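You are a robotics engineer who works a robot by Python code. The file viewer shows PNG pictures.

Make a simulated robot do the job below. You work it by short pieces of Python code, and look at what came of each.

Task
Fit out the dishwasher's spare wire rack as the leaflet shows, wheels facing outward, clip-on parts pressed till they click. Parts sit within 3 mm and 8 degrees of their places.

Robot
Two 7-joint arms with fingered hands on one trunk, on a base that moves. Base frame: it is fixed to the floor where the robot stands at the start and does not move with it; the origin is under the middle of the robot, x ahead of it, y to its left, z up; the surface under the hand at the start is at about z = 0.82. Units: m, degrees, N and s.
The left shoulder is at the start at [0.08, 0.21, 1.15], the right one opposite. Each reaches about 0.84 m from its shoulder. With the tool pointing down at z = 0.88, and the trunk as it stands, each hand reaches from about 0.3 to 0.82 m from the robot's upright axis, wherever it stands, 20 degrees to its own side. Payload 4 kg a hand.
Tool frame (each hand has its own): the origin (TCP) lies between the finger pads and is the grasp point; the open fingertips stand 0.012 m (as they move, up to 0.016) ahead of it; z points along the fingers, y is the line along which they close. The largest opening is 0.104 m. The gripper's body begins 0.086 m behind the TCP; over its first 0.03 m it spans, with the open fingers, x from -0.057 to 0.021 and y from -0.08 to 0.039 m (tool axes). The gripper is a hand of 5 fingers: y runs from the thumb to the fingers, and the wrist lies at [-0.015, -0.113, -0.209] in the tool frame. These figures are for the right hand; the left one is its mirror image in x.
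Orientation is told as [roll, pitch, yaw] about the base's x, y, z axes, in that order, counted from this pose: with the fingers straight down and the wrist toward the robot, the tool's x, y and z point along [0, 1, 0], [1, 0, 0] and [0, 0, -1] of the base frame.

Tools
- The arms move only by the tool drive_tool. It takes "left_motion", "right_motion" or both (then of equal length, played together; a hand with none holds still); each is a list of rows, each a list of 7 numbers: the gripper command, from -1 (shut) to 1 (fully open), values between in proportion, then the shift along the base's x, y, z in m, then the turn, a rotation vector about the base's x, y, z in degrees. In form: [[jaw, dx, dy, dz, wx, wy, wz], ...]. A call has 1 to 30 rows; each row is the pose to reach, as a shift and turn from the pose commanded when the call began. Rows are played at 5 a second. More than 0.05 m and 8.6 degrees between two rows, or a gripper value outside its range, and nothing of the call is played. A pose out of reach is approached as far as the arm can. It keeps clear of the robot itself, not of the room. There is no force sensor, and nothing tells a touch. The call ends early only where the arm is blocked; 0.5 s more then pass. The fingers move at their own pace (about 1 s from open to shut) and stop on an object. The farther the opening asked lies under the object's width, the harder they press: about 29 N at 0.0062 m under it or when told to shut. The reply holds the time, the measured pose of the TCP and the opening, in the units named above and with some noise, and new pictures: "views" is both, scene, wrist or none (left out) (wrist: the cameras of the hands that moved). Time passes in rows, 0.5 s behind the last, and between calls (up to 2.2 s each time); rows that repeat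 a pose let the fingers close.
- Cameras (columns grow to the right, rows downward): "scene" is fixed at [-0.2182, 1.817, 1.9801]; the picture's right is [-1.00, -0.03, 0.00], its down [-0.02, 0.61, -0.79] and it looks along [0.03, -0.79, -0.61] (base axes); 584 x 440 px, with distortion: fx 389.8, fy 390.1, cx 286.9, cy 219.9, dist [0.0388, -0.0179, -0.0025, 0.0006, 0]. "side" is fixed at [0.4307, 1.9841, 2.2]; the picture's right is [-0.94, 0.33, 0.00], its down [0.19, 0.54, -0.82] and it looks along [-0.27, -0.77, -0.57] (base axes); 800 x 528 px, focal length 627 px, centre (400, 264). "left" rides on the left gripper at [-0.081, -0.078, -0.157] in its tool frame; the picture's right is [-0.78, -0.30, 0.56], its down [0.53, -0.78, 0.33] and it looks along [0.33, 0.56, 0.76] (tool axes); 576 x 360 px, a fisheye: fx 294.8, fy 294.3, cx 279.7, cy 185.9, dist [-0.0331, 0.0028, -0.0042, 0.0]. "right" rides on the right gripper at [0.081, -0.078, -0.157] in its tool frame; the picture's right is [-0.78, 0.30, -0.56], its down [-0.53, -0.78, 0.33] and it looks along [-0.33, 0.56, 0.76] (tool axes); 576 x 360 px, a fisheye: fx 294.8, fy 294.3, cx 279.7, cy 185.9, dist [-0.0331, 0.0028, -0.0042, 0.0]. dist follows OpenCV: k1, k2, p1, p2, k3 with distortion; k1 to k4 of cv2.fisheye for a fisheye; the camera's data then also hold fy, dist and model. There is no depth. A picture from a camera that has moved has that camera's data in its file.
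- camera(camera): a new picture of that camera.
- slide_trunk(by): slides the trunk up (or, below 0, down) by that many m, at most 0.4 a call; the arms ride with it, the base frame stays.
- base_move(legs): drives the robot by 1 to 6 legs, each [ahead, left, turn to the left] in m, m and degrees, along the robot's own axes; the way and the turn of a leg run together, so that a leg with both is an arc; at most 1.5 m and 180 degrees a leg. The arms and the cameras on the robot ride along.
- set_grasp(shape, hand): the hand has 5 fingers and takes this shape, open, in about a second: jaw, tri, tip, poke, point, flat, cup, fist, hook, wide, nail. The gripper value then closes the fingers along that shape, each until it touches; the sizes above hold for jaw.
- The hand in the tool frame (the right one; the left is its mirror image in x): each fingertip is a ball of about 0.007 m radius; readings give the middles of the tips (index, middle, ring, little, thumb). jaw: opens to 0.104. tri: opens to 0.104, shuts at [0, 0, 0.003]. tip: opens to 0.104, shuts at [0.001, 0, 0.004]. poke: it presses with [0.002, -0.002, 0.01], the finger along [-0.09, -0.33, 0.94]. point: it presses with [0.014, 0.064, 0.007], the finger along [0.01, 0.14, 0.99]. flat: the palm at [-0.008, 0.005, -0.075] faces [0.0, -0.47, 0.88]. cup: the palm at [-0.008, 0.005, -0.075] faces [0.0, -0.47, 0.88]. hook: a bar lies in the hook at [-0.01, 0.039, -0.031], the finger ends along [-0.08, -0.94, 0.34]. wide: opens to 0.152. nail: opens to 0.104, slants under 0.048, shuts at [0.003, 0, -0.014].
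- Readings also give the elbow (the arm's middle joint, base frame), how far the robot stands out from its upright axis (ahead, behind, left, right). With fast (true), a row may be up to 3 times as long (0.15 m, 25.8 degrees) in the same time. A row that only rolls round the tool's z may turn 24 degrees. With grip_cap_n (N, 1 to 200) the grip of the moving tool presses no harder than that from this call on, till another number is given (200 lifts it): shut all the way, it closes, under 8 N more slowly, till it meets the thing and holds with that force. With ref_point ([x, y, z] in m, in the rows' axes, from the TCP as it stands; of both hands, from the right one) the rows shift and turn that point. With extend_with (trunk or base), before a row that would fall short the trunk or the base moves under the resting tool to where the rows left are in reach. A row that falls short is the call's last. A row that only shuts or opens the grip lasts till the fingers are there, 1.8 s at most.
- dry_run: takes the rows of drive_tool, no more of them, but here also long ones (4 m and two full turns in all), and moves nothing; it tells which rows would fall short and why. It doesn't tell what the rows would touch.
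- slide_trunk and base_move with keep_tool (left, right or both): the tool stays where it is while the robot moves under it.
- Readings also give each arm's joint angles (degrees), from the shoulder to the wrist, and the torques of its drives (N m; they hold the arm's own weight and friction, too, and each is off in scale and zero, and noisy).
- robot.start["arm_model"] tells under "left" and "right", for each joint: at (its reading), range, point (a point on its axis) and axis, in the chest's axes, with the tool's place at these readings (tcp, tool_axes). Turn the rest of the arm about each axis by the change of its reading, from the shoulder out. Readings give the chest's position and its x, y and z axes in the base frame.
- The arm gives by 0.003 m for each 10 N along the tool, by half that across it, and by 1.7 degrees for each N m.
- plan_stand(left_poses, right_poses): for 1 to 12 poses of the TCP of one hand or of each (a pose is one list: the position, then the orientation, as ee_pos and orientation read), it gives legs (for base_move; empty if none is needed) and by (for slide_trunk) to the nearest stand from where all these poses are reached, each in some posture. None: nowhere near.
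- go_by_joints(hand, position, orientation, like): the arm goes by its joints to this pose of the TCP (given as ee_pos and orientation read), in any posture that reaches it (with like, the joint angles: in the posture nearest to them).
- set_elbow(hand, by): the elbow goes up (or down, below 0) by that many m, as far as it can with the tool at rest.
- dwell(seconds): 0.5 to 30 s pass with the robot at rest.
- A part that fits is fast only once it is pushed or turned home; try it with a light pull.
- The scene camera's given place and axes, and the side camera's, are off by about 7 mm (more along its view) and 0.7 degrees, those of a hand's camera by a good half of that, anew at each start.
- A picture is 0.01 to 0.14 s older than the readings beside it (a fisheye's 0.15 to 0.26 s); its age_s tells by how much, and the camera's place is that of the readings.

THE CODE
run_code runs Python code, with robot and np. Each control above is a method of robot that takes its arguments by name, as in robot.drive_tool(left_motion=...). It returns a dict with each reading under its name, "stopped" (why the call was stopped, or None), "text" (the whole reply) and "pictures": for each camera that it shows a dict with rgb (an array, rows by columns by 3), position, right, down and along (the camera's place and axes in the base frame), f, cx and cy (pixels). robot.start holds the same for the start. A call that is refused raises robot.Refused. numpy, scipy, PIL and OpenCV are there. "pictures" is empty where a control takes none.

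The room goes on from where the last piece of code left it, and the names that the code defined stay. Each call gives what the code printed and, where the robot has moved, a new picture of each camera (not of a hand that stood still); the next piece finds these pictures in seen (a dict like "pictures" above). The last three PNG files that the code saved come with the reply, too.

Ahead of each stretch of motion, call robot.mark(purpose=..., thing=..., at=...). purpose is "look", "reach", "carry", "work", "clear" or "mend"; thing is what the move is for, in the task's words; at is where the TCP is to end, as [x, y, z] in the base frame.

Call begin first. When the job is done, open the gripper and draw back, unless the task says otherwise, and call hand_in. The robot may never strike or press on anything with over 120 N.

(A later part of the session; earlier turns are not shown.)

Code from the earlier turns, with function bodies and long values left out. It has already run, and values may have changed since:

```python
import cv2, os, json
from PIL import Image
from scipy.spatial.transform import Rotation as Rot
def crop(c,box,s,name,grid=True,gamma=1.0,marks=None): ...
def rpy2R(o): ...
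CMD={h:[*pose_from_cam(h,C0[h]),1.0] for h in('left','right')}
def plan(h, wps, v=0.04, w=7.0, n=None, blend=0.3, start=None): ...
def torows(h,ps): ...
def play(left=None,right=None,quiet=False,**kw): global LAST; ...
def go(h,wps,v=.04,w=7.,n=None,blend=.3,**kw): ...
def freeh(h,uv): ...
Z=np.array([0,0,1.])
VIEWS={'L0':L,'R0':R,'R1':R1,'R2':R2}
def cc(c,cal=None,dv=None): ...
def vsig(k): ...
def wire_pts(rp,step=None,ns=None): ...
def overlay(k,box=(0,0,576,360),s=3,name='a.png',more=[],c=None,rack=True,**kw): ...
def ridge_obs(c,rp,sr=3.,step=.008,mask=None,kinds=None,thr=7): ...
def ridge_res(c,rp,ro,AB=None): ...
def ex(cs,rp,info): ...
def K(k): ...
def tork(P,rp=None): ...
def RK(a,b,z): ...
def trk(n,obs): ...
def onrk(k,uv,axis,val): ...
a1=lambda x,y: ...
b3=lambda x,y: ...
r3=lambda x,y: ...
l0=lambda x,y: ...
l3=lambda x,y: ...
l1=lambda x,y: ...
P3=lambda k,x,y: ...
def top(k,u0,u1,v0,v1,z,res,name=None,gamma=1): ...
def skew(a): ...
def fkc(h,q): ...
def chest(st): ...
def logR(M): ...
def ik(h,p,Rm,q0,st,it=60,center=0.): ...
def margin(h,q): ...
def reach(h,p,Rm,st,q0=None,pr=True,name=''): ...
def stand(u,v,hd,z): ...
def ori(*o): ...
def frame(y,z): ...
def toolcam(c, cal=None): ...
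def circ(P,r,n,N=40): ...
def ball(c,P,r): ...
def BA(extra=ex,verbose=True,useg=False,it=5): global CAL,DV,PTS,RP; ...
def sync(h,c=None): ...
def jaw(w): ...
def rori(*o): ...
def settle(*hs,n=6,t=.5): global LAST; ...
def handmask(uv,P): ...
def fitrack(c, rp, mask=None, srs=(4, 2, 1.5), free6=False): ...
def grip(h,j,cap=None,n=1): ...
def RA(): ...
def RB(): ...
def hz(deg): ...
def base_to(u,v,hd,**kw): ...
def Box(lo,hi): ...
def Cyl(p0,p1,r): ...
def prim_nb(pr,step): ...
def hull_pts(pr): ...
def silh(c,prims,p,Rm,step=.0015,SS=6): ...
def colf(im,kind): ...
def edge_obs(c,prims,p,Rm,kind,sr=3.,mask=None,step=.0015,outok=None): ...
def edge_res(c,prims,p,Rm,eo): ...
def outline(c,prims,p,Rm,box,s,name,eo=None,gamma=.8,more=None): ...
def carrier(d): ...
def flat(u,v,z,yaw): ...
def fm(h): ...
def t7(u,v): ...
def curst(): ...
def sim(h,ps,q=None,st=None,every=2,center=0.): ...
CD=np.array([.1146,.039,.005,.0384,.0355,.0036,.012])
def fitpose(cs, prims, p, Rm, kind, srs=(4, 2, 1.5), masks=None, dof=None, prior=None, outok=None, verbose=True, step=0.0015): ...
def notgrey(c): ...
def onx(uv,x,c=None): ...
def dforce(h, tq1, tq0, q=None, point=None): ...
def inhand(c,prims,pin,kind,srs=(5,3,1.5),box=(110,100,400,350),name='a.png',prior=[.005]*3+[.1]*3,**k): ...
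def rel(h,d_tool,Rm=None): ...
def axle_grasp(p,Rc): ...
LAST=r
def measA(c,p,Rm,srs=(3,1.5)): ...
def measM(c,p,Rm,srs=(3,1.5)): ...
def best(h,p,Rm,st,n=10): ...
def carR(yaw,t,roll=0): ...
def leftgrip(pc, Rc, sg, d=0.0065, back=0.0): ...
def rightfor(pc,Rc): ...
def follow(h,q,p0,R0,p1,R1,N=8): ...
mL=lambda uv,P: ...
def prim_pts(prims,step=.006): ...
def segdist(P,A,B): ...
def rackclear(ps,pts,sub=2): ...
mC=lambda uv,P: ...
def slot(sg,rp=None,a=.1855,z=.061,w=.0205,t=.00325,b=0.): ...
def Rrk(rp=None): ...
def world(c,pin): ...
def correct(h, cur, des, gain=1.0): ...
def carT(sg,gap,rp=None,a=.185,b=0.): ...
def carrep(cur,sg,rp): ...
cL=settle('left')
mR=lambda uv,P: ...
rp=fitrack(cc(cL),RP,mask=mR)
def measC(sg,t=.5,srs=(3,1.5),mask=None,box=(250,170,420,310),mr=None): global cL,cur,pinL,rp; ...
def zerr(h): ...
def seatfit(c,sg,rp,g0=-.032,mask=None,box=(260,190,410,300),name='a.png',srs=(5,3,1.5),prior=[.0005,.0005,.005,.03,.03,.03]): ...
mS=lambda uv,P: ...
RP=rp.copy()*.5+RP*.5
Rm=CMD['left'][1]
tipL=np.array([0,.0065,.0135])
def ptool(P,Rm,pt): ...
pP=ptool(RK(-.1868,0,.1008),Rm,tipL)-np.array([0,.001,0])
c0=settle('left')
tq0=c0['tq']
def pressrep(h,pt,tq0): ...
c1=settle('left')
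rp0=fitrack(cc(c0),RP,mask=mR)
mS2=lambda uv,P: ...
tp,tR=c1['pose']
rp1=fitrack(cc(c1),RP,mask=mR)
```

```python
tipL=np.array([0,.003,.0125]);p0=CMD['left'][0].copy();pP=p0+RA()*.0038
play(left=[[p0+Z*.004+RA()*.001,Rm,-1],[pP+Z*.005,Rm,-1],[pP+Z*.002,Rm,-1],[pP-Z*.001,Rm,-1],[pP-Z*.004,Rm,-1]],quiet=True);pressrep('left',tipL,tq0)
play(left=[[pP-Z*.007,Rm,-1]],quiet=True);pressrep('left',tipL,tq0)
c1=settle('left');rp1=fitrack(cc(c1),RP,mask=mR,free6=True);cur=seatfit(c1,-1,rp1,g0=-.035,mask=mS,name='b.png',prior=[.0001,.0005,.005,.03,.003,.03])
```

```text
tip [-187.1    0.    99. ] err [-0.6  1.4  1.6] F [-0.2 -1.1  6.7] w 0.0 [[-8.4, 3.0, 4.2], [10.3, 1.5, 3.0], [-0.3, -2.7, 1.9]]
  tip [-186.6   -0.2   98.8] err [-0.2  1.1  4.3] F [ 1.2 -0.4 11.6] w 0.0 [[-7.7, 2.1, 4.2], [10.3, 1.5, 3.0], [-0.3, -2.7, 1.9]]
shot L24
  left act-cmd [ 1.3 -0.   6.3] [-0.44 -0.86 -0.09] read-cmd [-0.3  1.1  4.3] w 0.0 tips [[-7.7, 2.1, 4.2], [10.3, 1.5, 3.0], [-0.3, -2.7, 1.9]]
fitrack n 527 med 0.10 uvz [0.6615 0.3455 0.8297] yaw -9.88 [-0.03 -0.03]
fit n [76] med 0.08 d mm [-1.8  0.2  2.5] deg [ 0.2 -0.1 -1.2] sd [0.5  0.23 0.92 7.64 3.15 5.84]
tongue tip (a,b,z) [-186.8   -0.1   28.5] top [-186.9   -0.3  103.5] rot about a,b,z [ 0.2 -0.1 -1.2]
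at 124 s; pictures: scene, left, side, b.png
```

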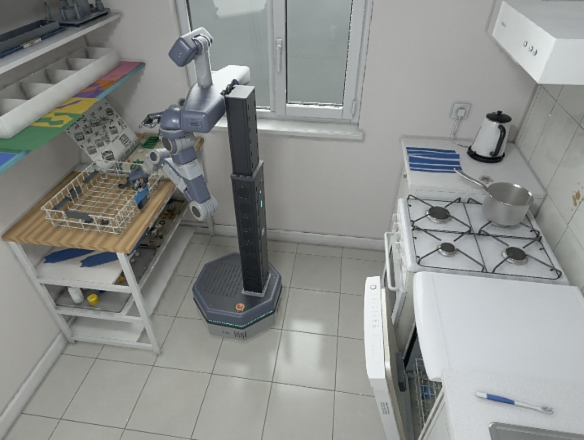

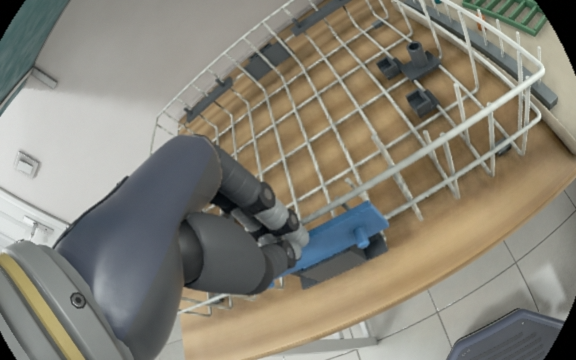

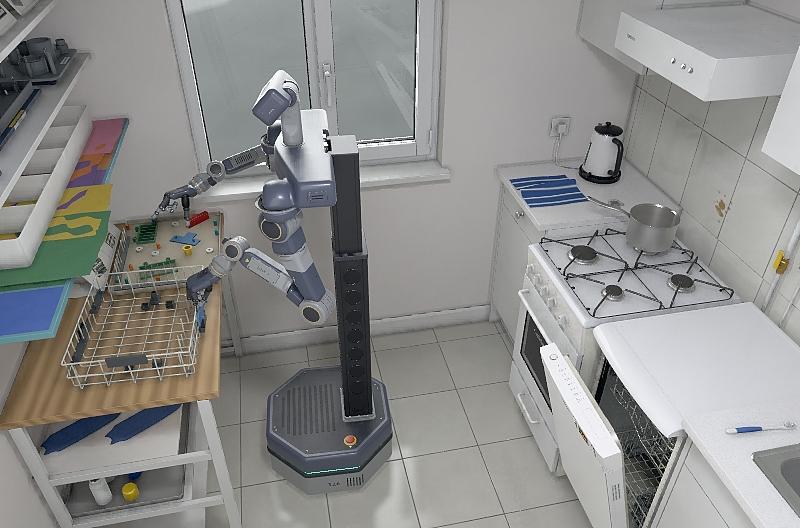

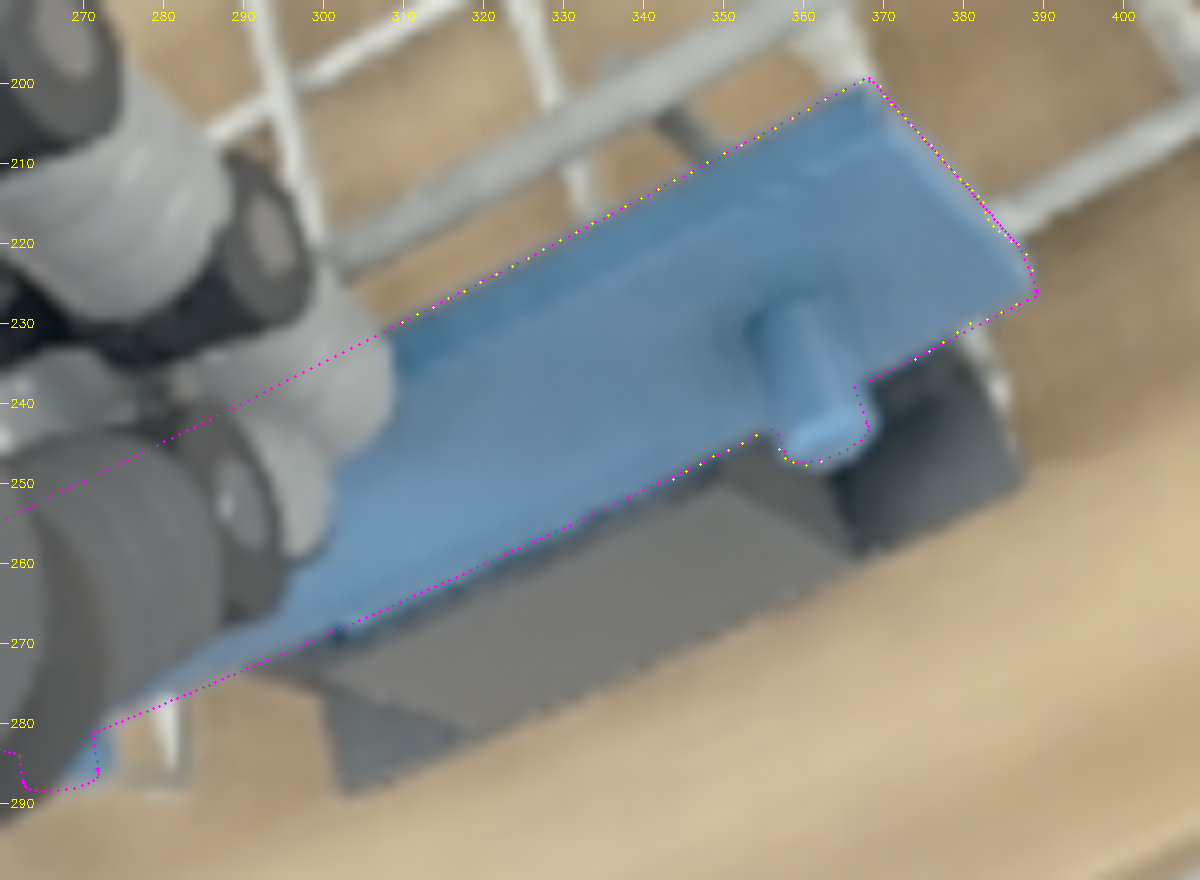

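```python
play(left=[[pP-Z*.010,Rm,-1],[pP-Z*.013,Rm,-1]],quiet=True);pressrep('left',tipL,tq0)
c2=settle('left');rp2=fitrack(cc(c2),RP,mask=mR,free6=True);cur=seatfit(c2,-1,rp2,g0=-.035,mask=mS,name='b.png',prior=[.0001,.0005,.005,.03,.003,.03])
```

```text
tip [-185.1   -1.5   99.9] err [ 0.9 -0.4 11.4] F [ 0.8  1.1 21.2] w 0.0 [[-7.7, 2.1, 4.2], [10.3, 1.5, 3.0], [1.1, -3.7, 1.5]]
shot L25
  left act-cmd [ 2.   0.1 11.1] [-0.72 -1.4   0.02] read-cmd [ 1.  -0.5 11.4] w 0.0 tips [[-7.7, 2.1, 4.2], [10.3, 1.5, 3.0], [1.1, -3.7, 1.5]]
fitrack n 534 med 0.10 uvz [0.6616 0.3462 0.8289] yaw -9.82 [-0.04 -0.1 ]
fit n [77] med 0.08 d mm [-1.9  0.3  2.3] deg [ 0.3 -0.1 -1. ] sd [0.49 0.19 0.87 5.97 2.86 5.19]
tongue tip (a,b,z) [-186.9    0.1   28.3] top [-187.    -0.3  103.3] rot about a,b,z [ 0.3 -0.  -1. ]
at 126 s; pictures: scene, side, b.png
```

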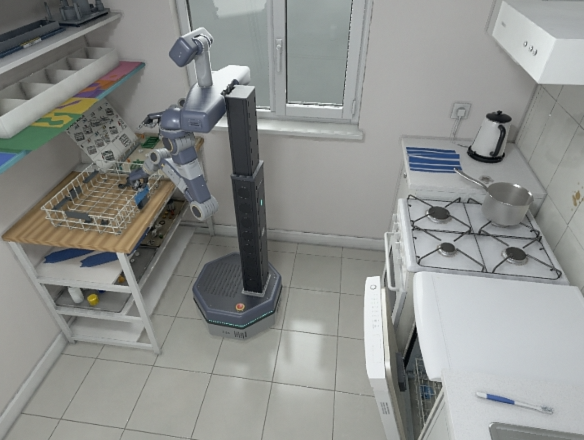

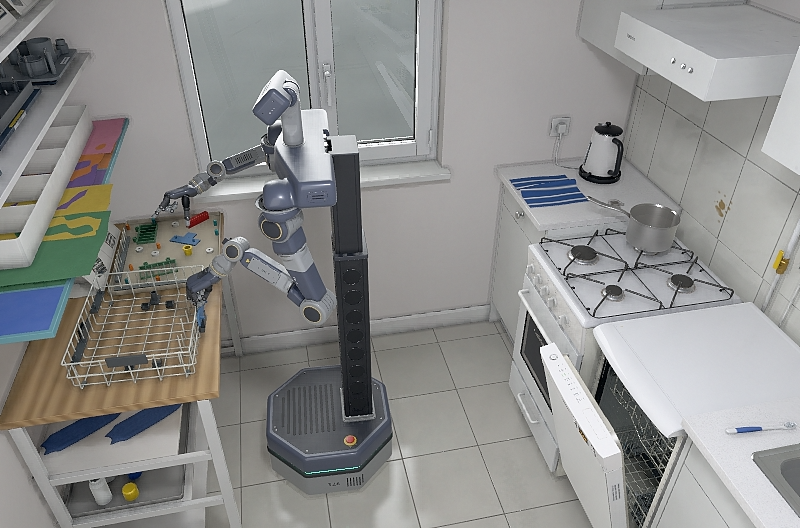

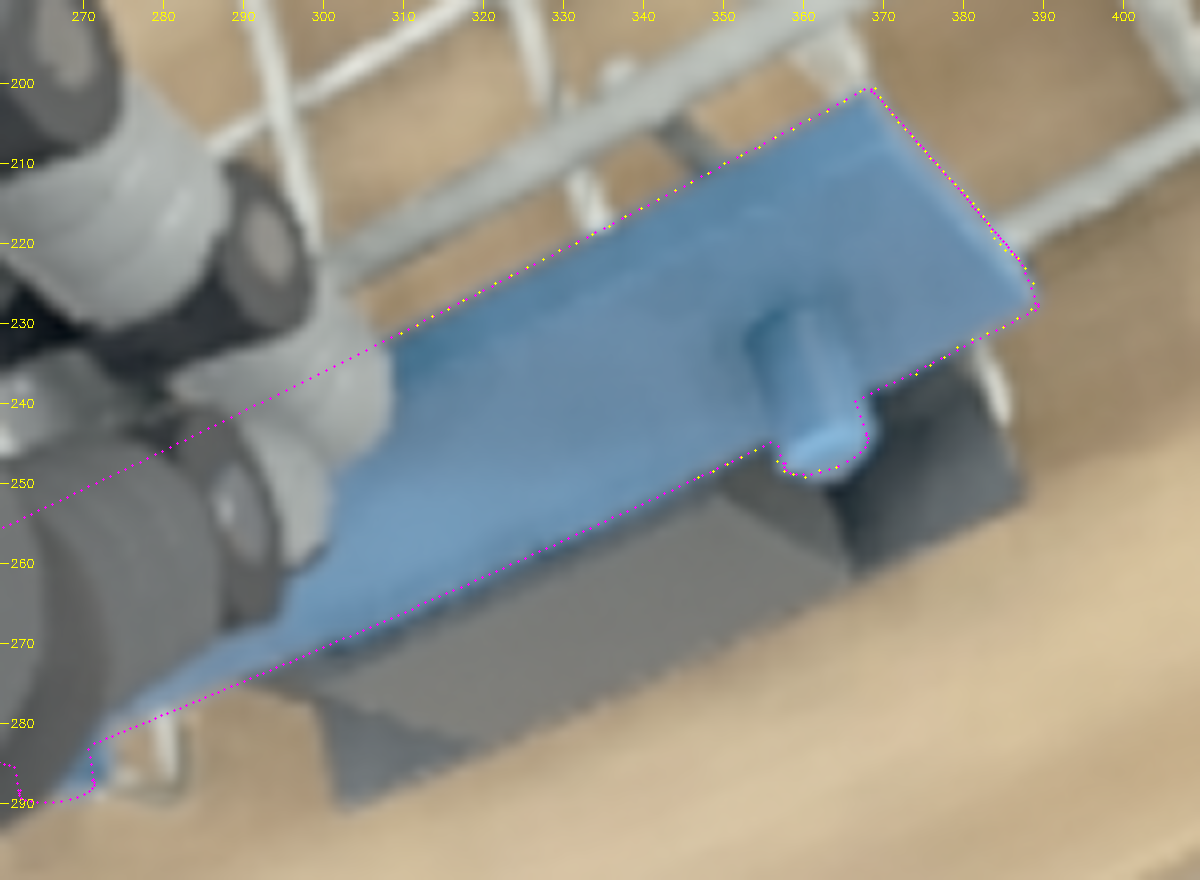

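```python
for k in ['L21','L22','L23','L24','L25']:
    c=VIEWS[k];rp_=fitrack(cc(c),RP,mask=mR)
    cur=seatfit(c,-1,rp_,g0=-.035,mask=lambda uv,P:(uv[:,0]>314)&(uv[:,1]<236),name='b.png',srs=(3,1.5),prior=[1e-5,.0005,.005,1e-4,1e-4,1e-4])
    cur=seatfit(c,-1,rp_,g0=-.035,mask=lambda uv,P:(uv[:,0]>314),name='b.png',srs=(3,1.5),prior=[1e-5,.0005,.005,.03,.03,.03])
```

```text
fitrack n 524 med 0.11 uvz [0.6605 0.3473 0.8283] yaw -9.77 []
fit n [53] med 0.17 d mm [ 0.1  0.4 -1.3] deg [ 0.  0. -0.] sd [0.01 0.07 0.18 0.1  0.1  0.1 ]
tongue tip (a,b,z) [-185.     0.4   24.7] top [-185.     0.4   99.7] rot about a,b,z [ 0.  0. -0.]
fit n [110] med 0.29 d mm [ 0.1  0.7 -3.4] deg [ 0.4  2.  -0.1] sd [0.01 0.18 0.32 5.92 3.92 4.31]
tongue tip (a,b,z) [-186.2    0.7   22.5] top [-183.6    0.7   97.5] rot about a,b,z [ 0.   2.  -0.1]
fitrack n 539 med 0.11 uvz [0.6601 0.346  0.8293] yaw -9.90 []
fit n [69] med 0.26 d mm [-0.  -0.  -1.1] deg [ 0.  0. -0.] sd [0.01 0.07 0.17 0.1  0.1  0.1 ]
tongue tip (a,b,z) [-185.    -0.    24.9] top [-185.    -0.    99.9] rot about a,b,z [ 0.  0. -0.]
fit n [103] med 0.20 d mm [ 0.   0.2 -2.5] deg [ 0.5  1.6 -0.3] sd [0.01 0.19 0.23 6.42 3.88 4.51]
tongue tip (a,b,z) [-186.     0.3   23.4] top [-183.8    0.    98.4] rot about a,b,z [ 0.2  1.7 -0.3]
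fitrack n 534 med 0.12 uvz [0.6613 0.3458 0.8279] yaw -9.85 []
fit n [63] med 0.15 d mm [ 0.1  0.6 -2.2] deg [ 0.  0. -0.] sd [0.01 0.06 0.16 0.1  0.1  0.1 ]
tongue tip (a,b,z) [-185.     0.6   23.8] top [-185.     0.6   98.8] rot about a,b,z [ 0.  0. -0.]
fit n [90] med 0.18 d mm [ 0.1  0.8 -2.9] deg [ 0.5  1.  -0.1] sd [0.01 0.21 0.26 6.82 4.15 5.05]
tongue tip (a,b,z) [-185.7    1.    23. ] top [-184.3    0.6   98. ] rot about a,b,z [ 0.3  1.1 -0.1]
fitrack n 525 med 0.10 uvz [0.6614 0.3455 0.8297] yaw -9.89 []
fit n [62] med 0.35 d mm [ 0.1  0.5 -2. ] deg [ 0.  0. -0.] sd [0.01 0.07 0.19 0.1  0.1  0.1 ]
tongue tip (a,b,z) [-185.     0.5   24. ] top [-185.     0.5   99. ] rot about a,b,z [ 0.  0. -0.]
fit n [91] med 0.23 d mm [-2.8  0.3  3.3] deg [ 0.2 -0.1 -0.3] sd [0.59 0.25 1.24 7.77 5.98 5.55]
tongue tip (a,b,z) [-187.8   -0.1   29.3] top [-187.8   -0.4  104.3] rot about a,b,z [ 0.2 -0.1 -0.3]
fitrack n 530 med 0.11 uvz [0.6613 0.3463 0.8291] yaw -9.85 []
fit n [64] med 0.27 d mm [ 0.1  0.3 -2.2] deg [ 0.  0. -0.] sd [0.01 0.07 0.17 0.1  0.1  0.1 ]
tongue tip (a,b,z) [-185.     0.4   23.8] top [-185.     0.4   98.8] rot about a,b,z [ 0.  0. -0.]
fit n [92] med 0.17 d mm [-2.6  0.2  2.7] deg [ 0.3 -0.  -0.3] sd [0.63 0.23 1.36 6.43 6.34 4.85]
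tongue tip (a,b,z) [-187.6   -0.1   28.7] top [-187.6   -0.5  103.7] rot about a,b,z [ 0.3  0.  -0.3]
at 126 s; pictures: b.png
```

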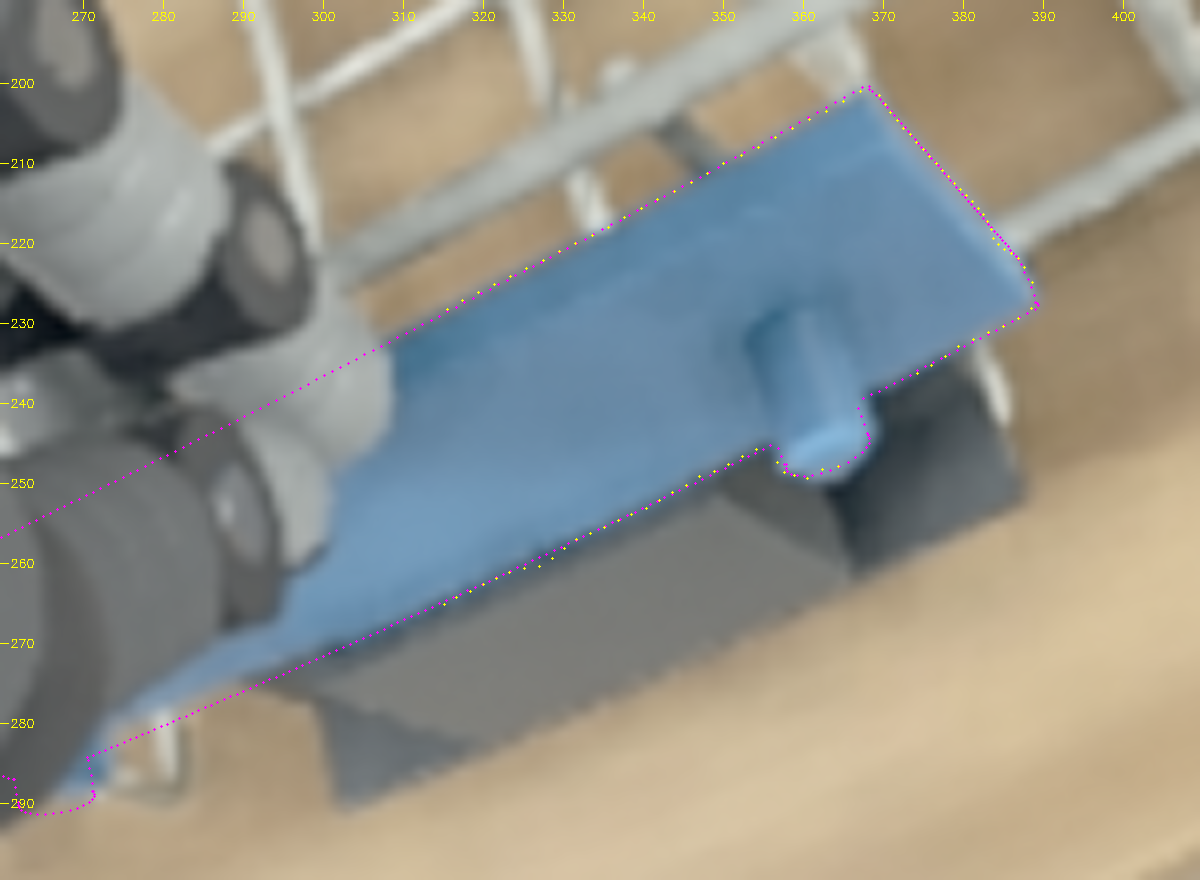

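```python
RP=fitrack(cc(c2),RP,mask=mR)*.5+RP*.5;RP[2]=.8288
def Rax(ax,deg): return Rot.from_rotvec(np.asarray(ax,float)/np.linalg.norm(ax)*np.radians(deg)).as_matrix()
RT1=Rax(RB(),-12)@rori(0,0,-90)
RT1=RT1@Rax([0,0,1],4.9)
print((RT1@[.0085,.1,0])@Rrk(),RT1[:,2]@Rrk())
pT=ptool(RK(-.1965,0,.078),RT1,np.array([.00425,0,.0035]))
ps=plan('left',[(CMD['left'][0]+Z*.03,None,-.5),(pT-RT1[:,2]*.045,RT1,jaw(.1)),(pT,RT1,jaw(.1),.02)])
o=sim('left',ps,every=3,center=.1);r=robot.dry_run(left_motion=torows('left',ps));print(r['text'])
```

```text
fitrack n 530 med 0.11 uvz [0.6613 0.3463 0.8291] yaw -9.85 []
[-0.00007117 -0.10036057 -0.00001513] [ 0.20791169  0.         -0.9781476 ]
0 [0.47  0.357 0.939] [-28. -12.   0. 129. -22. -80.  28.] err 0.0 m 18 el [0.12 0.51 0.98] wr [0.34 0.37 1.14]
3 [0.467 0.358 0.958] [-23. -12.   3. 133.  -8. -79.   7.] err 0.0 m 14 el [0.11 0.5  0.98] wr [0.34 0.4  1.15]
6 [0.463 0.358 0.957] [-21. -12.  12. 133.  12. -79. -20.] err 0.0 m 14 el [0.11 0.5  0.98] wr [0.35 0.43 1.15]
9 [0.459 0.359 0.956] [-23.  -8.  24. 130.  28. -88. -44.] err 0.0 m 17 el [0.13 0.48 0.98] wr [0.37 0.46 1.16]
12 [0.455 0.36  0.955] [ -26.   -1.   32.  125.   37. -101.  -65.] err 0.0 m 14 el [0.17 0.47 0.97] wr [0.4  0.47 1.16]
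15 [0.451 0.36  0.954] [ -11.    6.   19.  120.   40. -114.  -81.] err 0.0 m 1 el [0.2  0.45 0.97] wr [0.43 0.47 1.16]
18 [0.459 0.36  0.914] [   5.    4.    2.  113.   40. -108.  -89.] err 0.0 m 7 el [0.19 0.46 0.97] wr [0.45 0.47 1.12]
19 [0.46  0.36  0.909] [   8.    3.   -1.  112.   39. -107.  -89.] err 0.0 m 8 el [0.19 0.46 0.97] wr [0.45 0.47 1.12]
every row is in reach
left fingertips at the last pose, as now bent (base frame): [[0.488, 0.308, 0.903], [0.505, 0.304, 0.908], [0.507, 0.308, 0.978], [0.518, 0.308, 0.985], [0.498, 0.311, 0.907]]
at 126 s; pictures: scene, side
```

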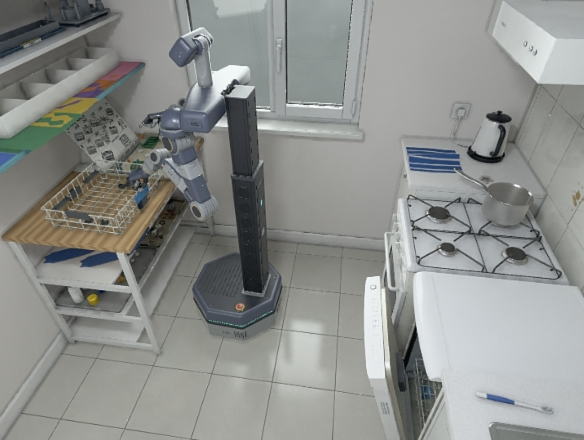

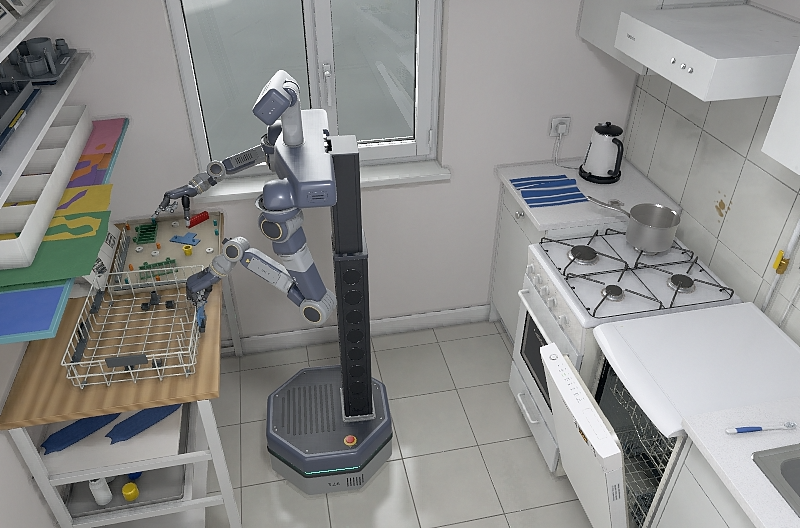

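```python
robot.mark(purpose='work',thing='first wheel carrier',at=pT.tolist())
play(left=ps)
cL=settle('left');rp=fitrack(cc(cL),RP,mask=handmask);tp,tR=cL['pose'];print((tork(tp+cL['tips'][[0,1,4]]@tR.T,rp)*1e3).round(1))
cur=seatfit(cL,-1,rp,g0=-.035,mask=lambda uv,P:freeh('left',uv)>3 if False else (uv[:,0]>280),box=(200,130,400,350),name='a.png',prior=[.001,.001,.005,.03,.03,.03])
```

```text
left t 129.9 pos [0.4966, 0.3093, 0.9098] [11.9, 1.1, -104.6] err mm [0.4 1.5 0.5] deg [0.1 0.  0. ] w 0.0963 q [-4.9, 2.7, 12.8, 113.5, 39.2, -108.1, -90.3]
shot L26
  left act-cmd [ 0.1  2.3 -0.6] [ 0.06 -0.   -0.01] read-cmd [0.3 1.5 0.7] w 0.0963 tips [[-9.1, 51.5, 4.9], [7.7, 56.6, 2.7], [0.1, -58.1, 2.0]]
fitrack n 35 med 0.13 uvz [0.6622 0.3477 0.8285] yaw -10.04 []
[[-214.9  -49.8   72.5]
 [-199.4  -56.3   78.1]
 [-197.7   58.6   79.3]]
fit n [39] med 0.11 d mm [-0.2 -0.5 -6. ] deg [ 0.6 -0.6  0.2] sd [ 1.02  0.97  1.39 20.34 28.73 15.5 ]
tongue tip (a,b,z) [-184.9   -0.1   20.1] top [-185.5   -0.9   95.1] rot about a,b,z [ 0.7 -0.5  0.2]
at 130 s; pictures: scene, left, side, a.png
```

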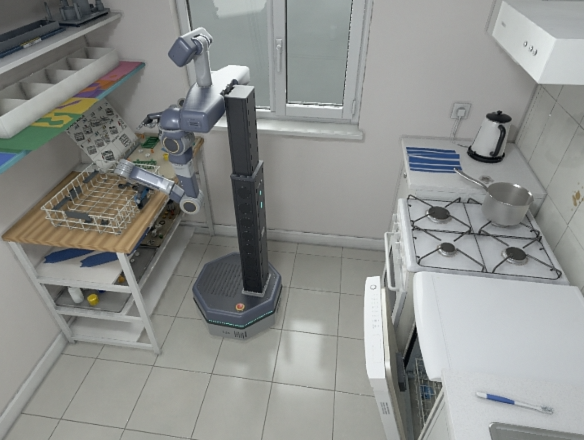

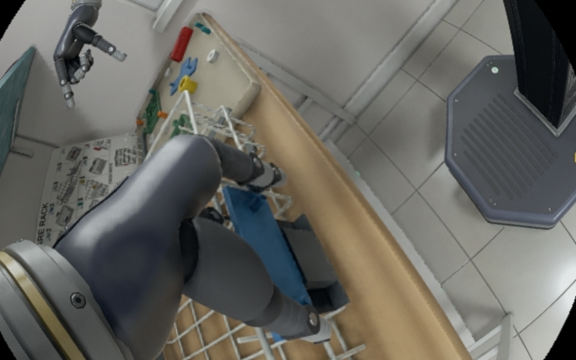

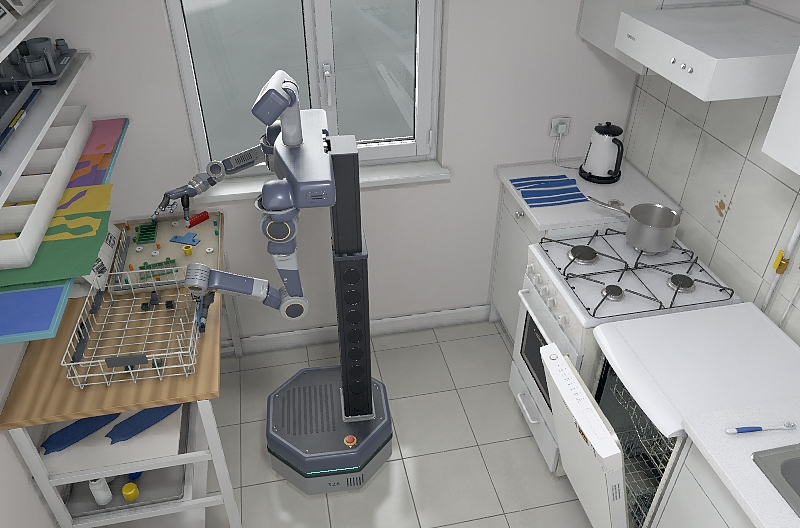

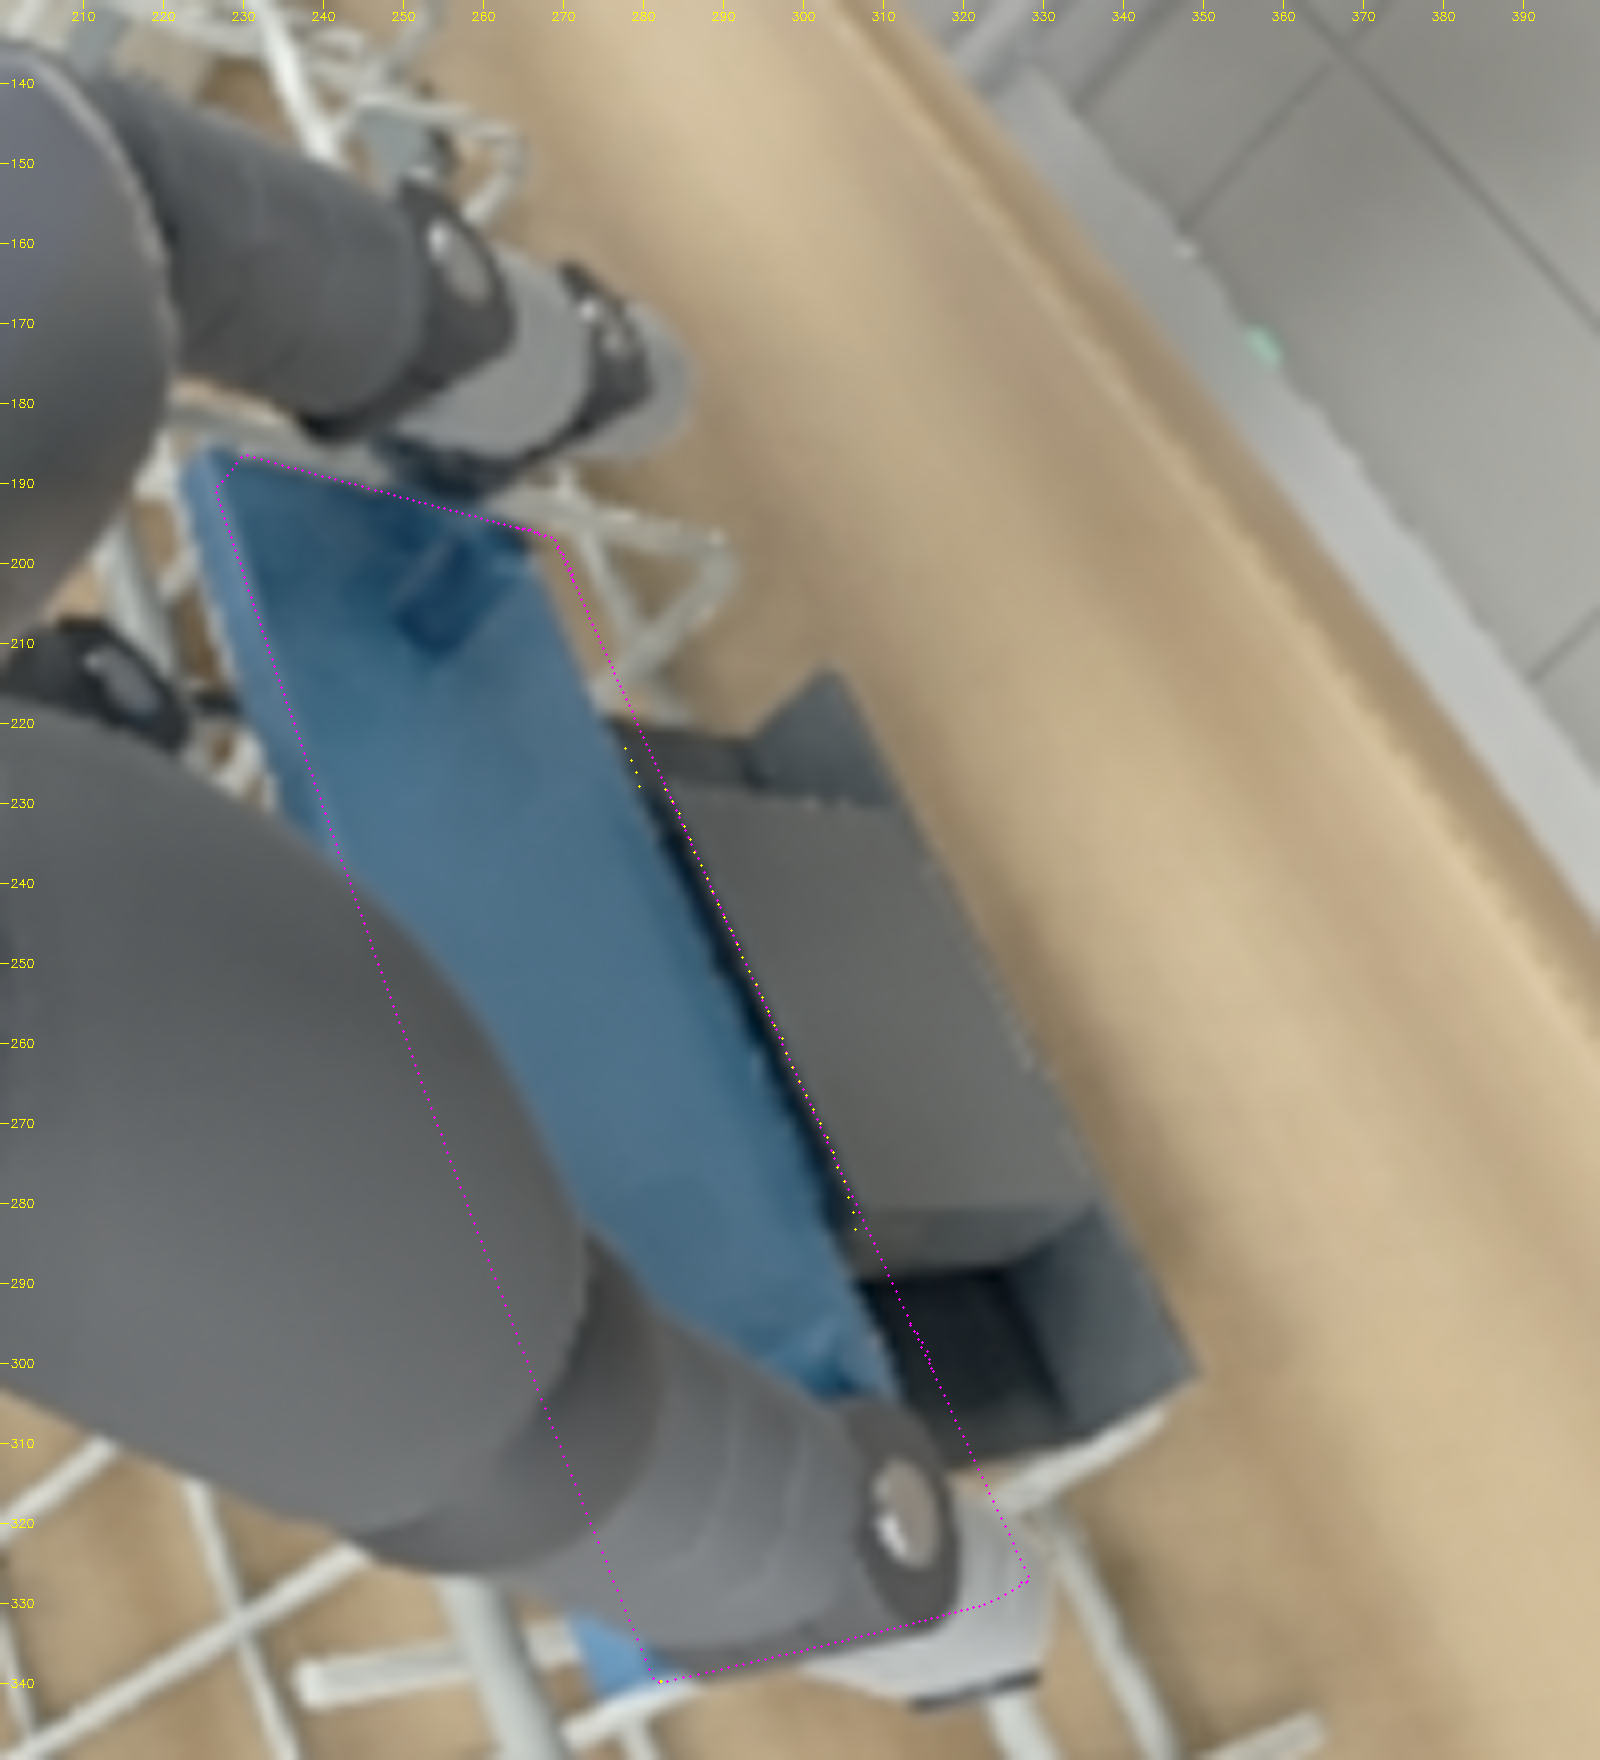

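```python
p=CMD['left'][0]+RA()*.0018-RB()*.001
play(left=[[p,RT1,jaw(.1)],[p,RT1,-1]],grip_cap_n=6)
c0=settle('left');tp,tR=c0['pose'];print((tork(tp+c0['tips'][[0,1,4]]@tR.T)*1e3).round(1))
play(left=[[p+Z*.003,RT1,-1],[p+Z*.006,RT1,-1]])
c1=settle('left');tp,tR=c1['pose'];print((tork(tp+c1['tips'][[0,1,4]]@tR.T)*1e3).round(1),dforce('left',c1['tq'],c0['tq']).round(1))
a=crop(c0,(210,150,370,350),5,'a.png',gamma=.7);b=crop(c1,(210,150,370,350),5,'a.png',gamma=.7);Image.fromarray(np.hstack([a,b])).save('a.png')
```

```text
left t 132.6 pos [0.4977, 0.3092, 0.9091] [11.9, 1.1, -104.6] err mm [-0.1  2.7 -0.2] deg [0.1 0.  0. ] w 0.0876 q [-5.0, 2.9, 12.7, 113.2, 38.9, -107.9, -90.2]
shot L27
  left act-cmd [-0.8  1.4 -0.5] [ 0.16 -0.11  0.11] read-cmd [ 0.   2.6 -0.4] w 0.0849 tips [[-7.1, 52.2, 4.7], [9.2, 50.0, 3.5], [0.1, -48.1, 3.1]]
[[-210.7  -50.8   72.9]
 [-194.9  -50.    77.5]
 [-195.9   48.5   78. ]]
left t 133.9 pos [0.4968, 0.3077, 0.9137] [11.9, 1.1, -104.5] err mm [-1.   1.2 -1.6] deg [0.1 0.  0.1] w 0.0849 q [-5.1, 3.5, 12.6, 113.8, 39.0, -108.7, -89.3]
shot L28
  left act-cmd [-0.4  1.2 -2.3] [ 0.08 -0.12  0.2 ] read-cmd [-1.   1.1 -1.6] w 0.0849 tips [[-7.1, 52.2, 4.7], [9.2, 50.0, 3.5], [0.1, -48.1, 3.1]]
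[[-210.3  -51.    77.2]
 [-194.5  -50.1   81.8]
 [-195.6   48.4   82.2]] [ 0.1  0.2 -1.8]
at 134 s; pictures: scene, left, side, a.png
```

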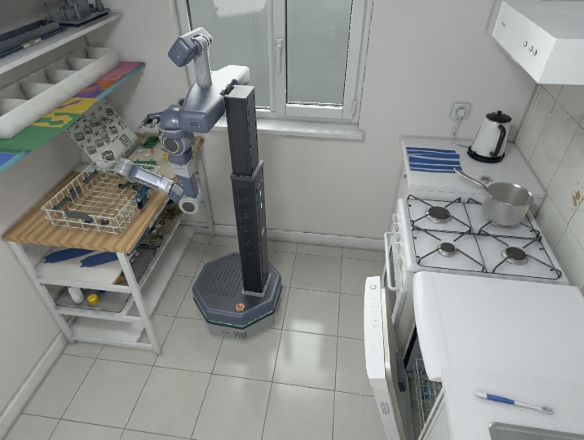

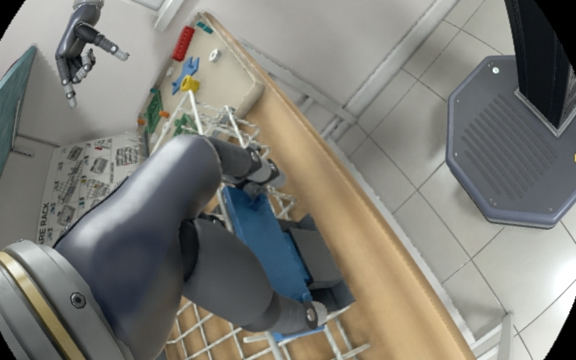

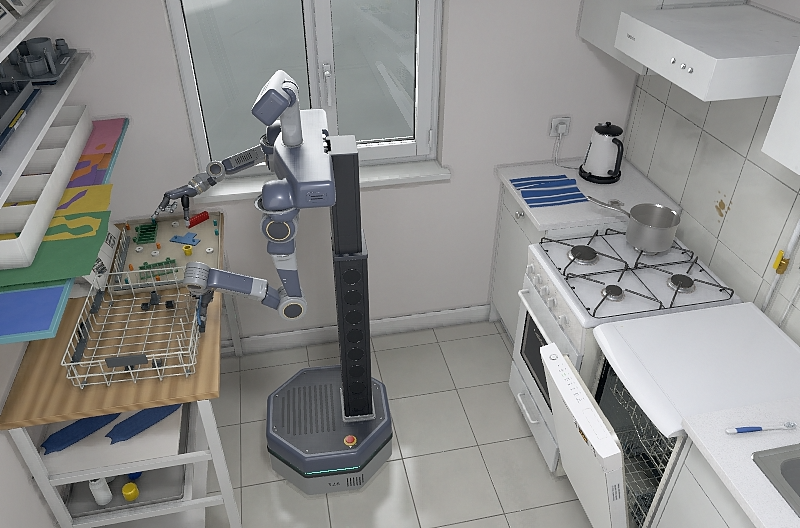

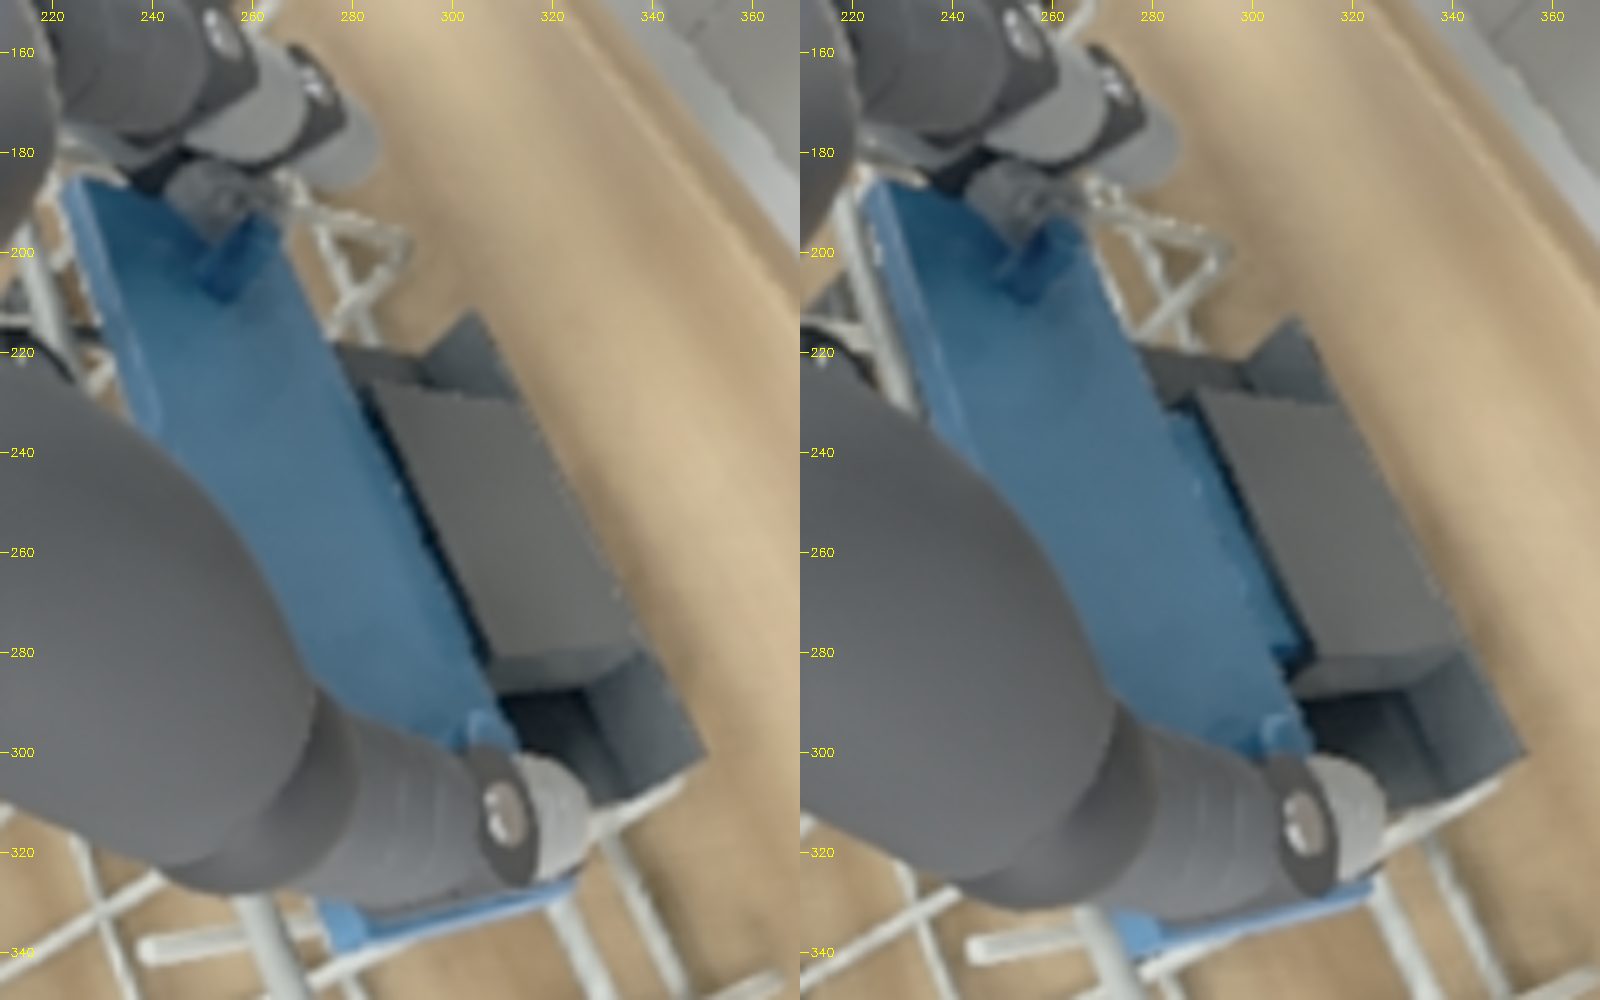

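```python
ims=[]
for k in ['R1','R2','R3','L1','R4','R29']:
    im=np.clip(VIEWS[k]['rgb'],0,255).astype(np.uint8).copy();cv2.putText(im,k,(5,25),0,.8,(255,0,0),2);ims.append(im)
Image.fromarray(np.vstack([np.hstack(ims[:3]),np.hstack(ims[3:])])).save('a.png')
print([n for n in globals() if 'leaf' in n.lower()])
```

```text
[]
at 134 s; pictures: a.png
```

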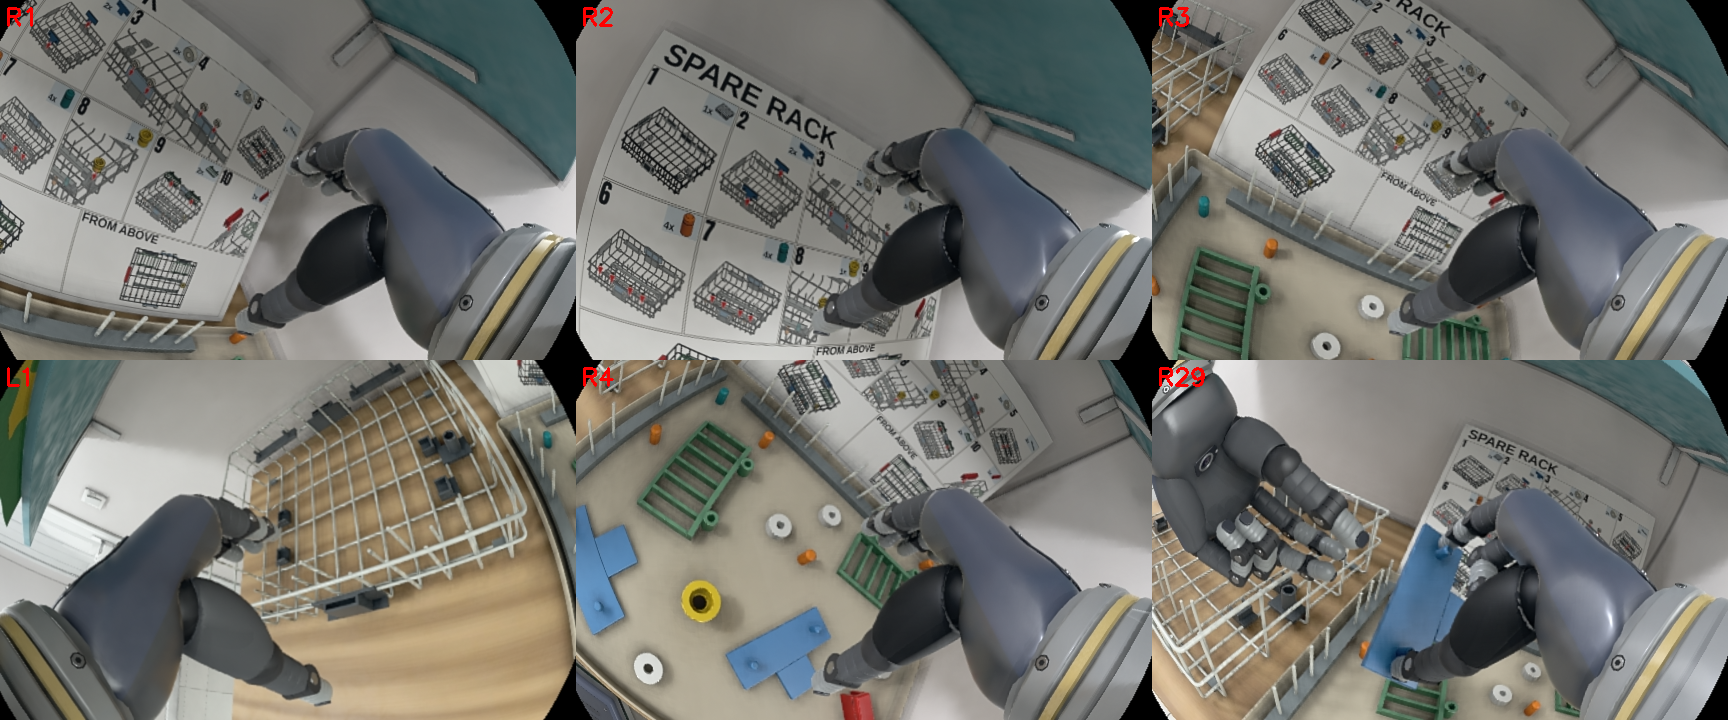

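```python
crop(VIEWS['R2'],(0,20,330,350),5,'a.png',grid=False,gamma=.8);crop(VIEWS['R1'],(0,0,320,320),5,'b.png',grid=False,gamma=.8);
```

```text
at 134 s; pictures: a.png, b.png
```

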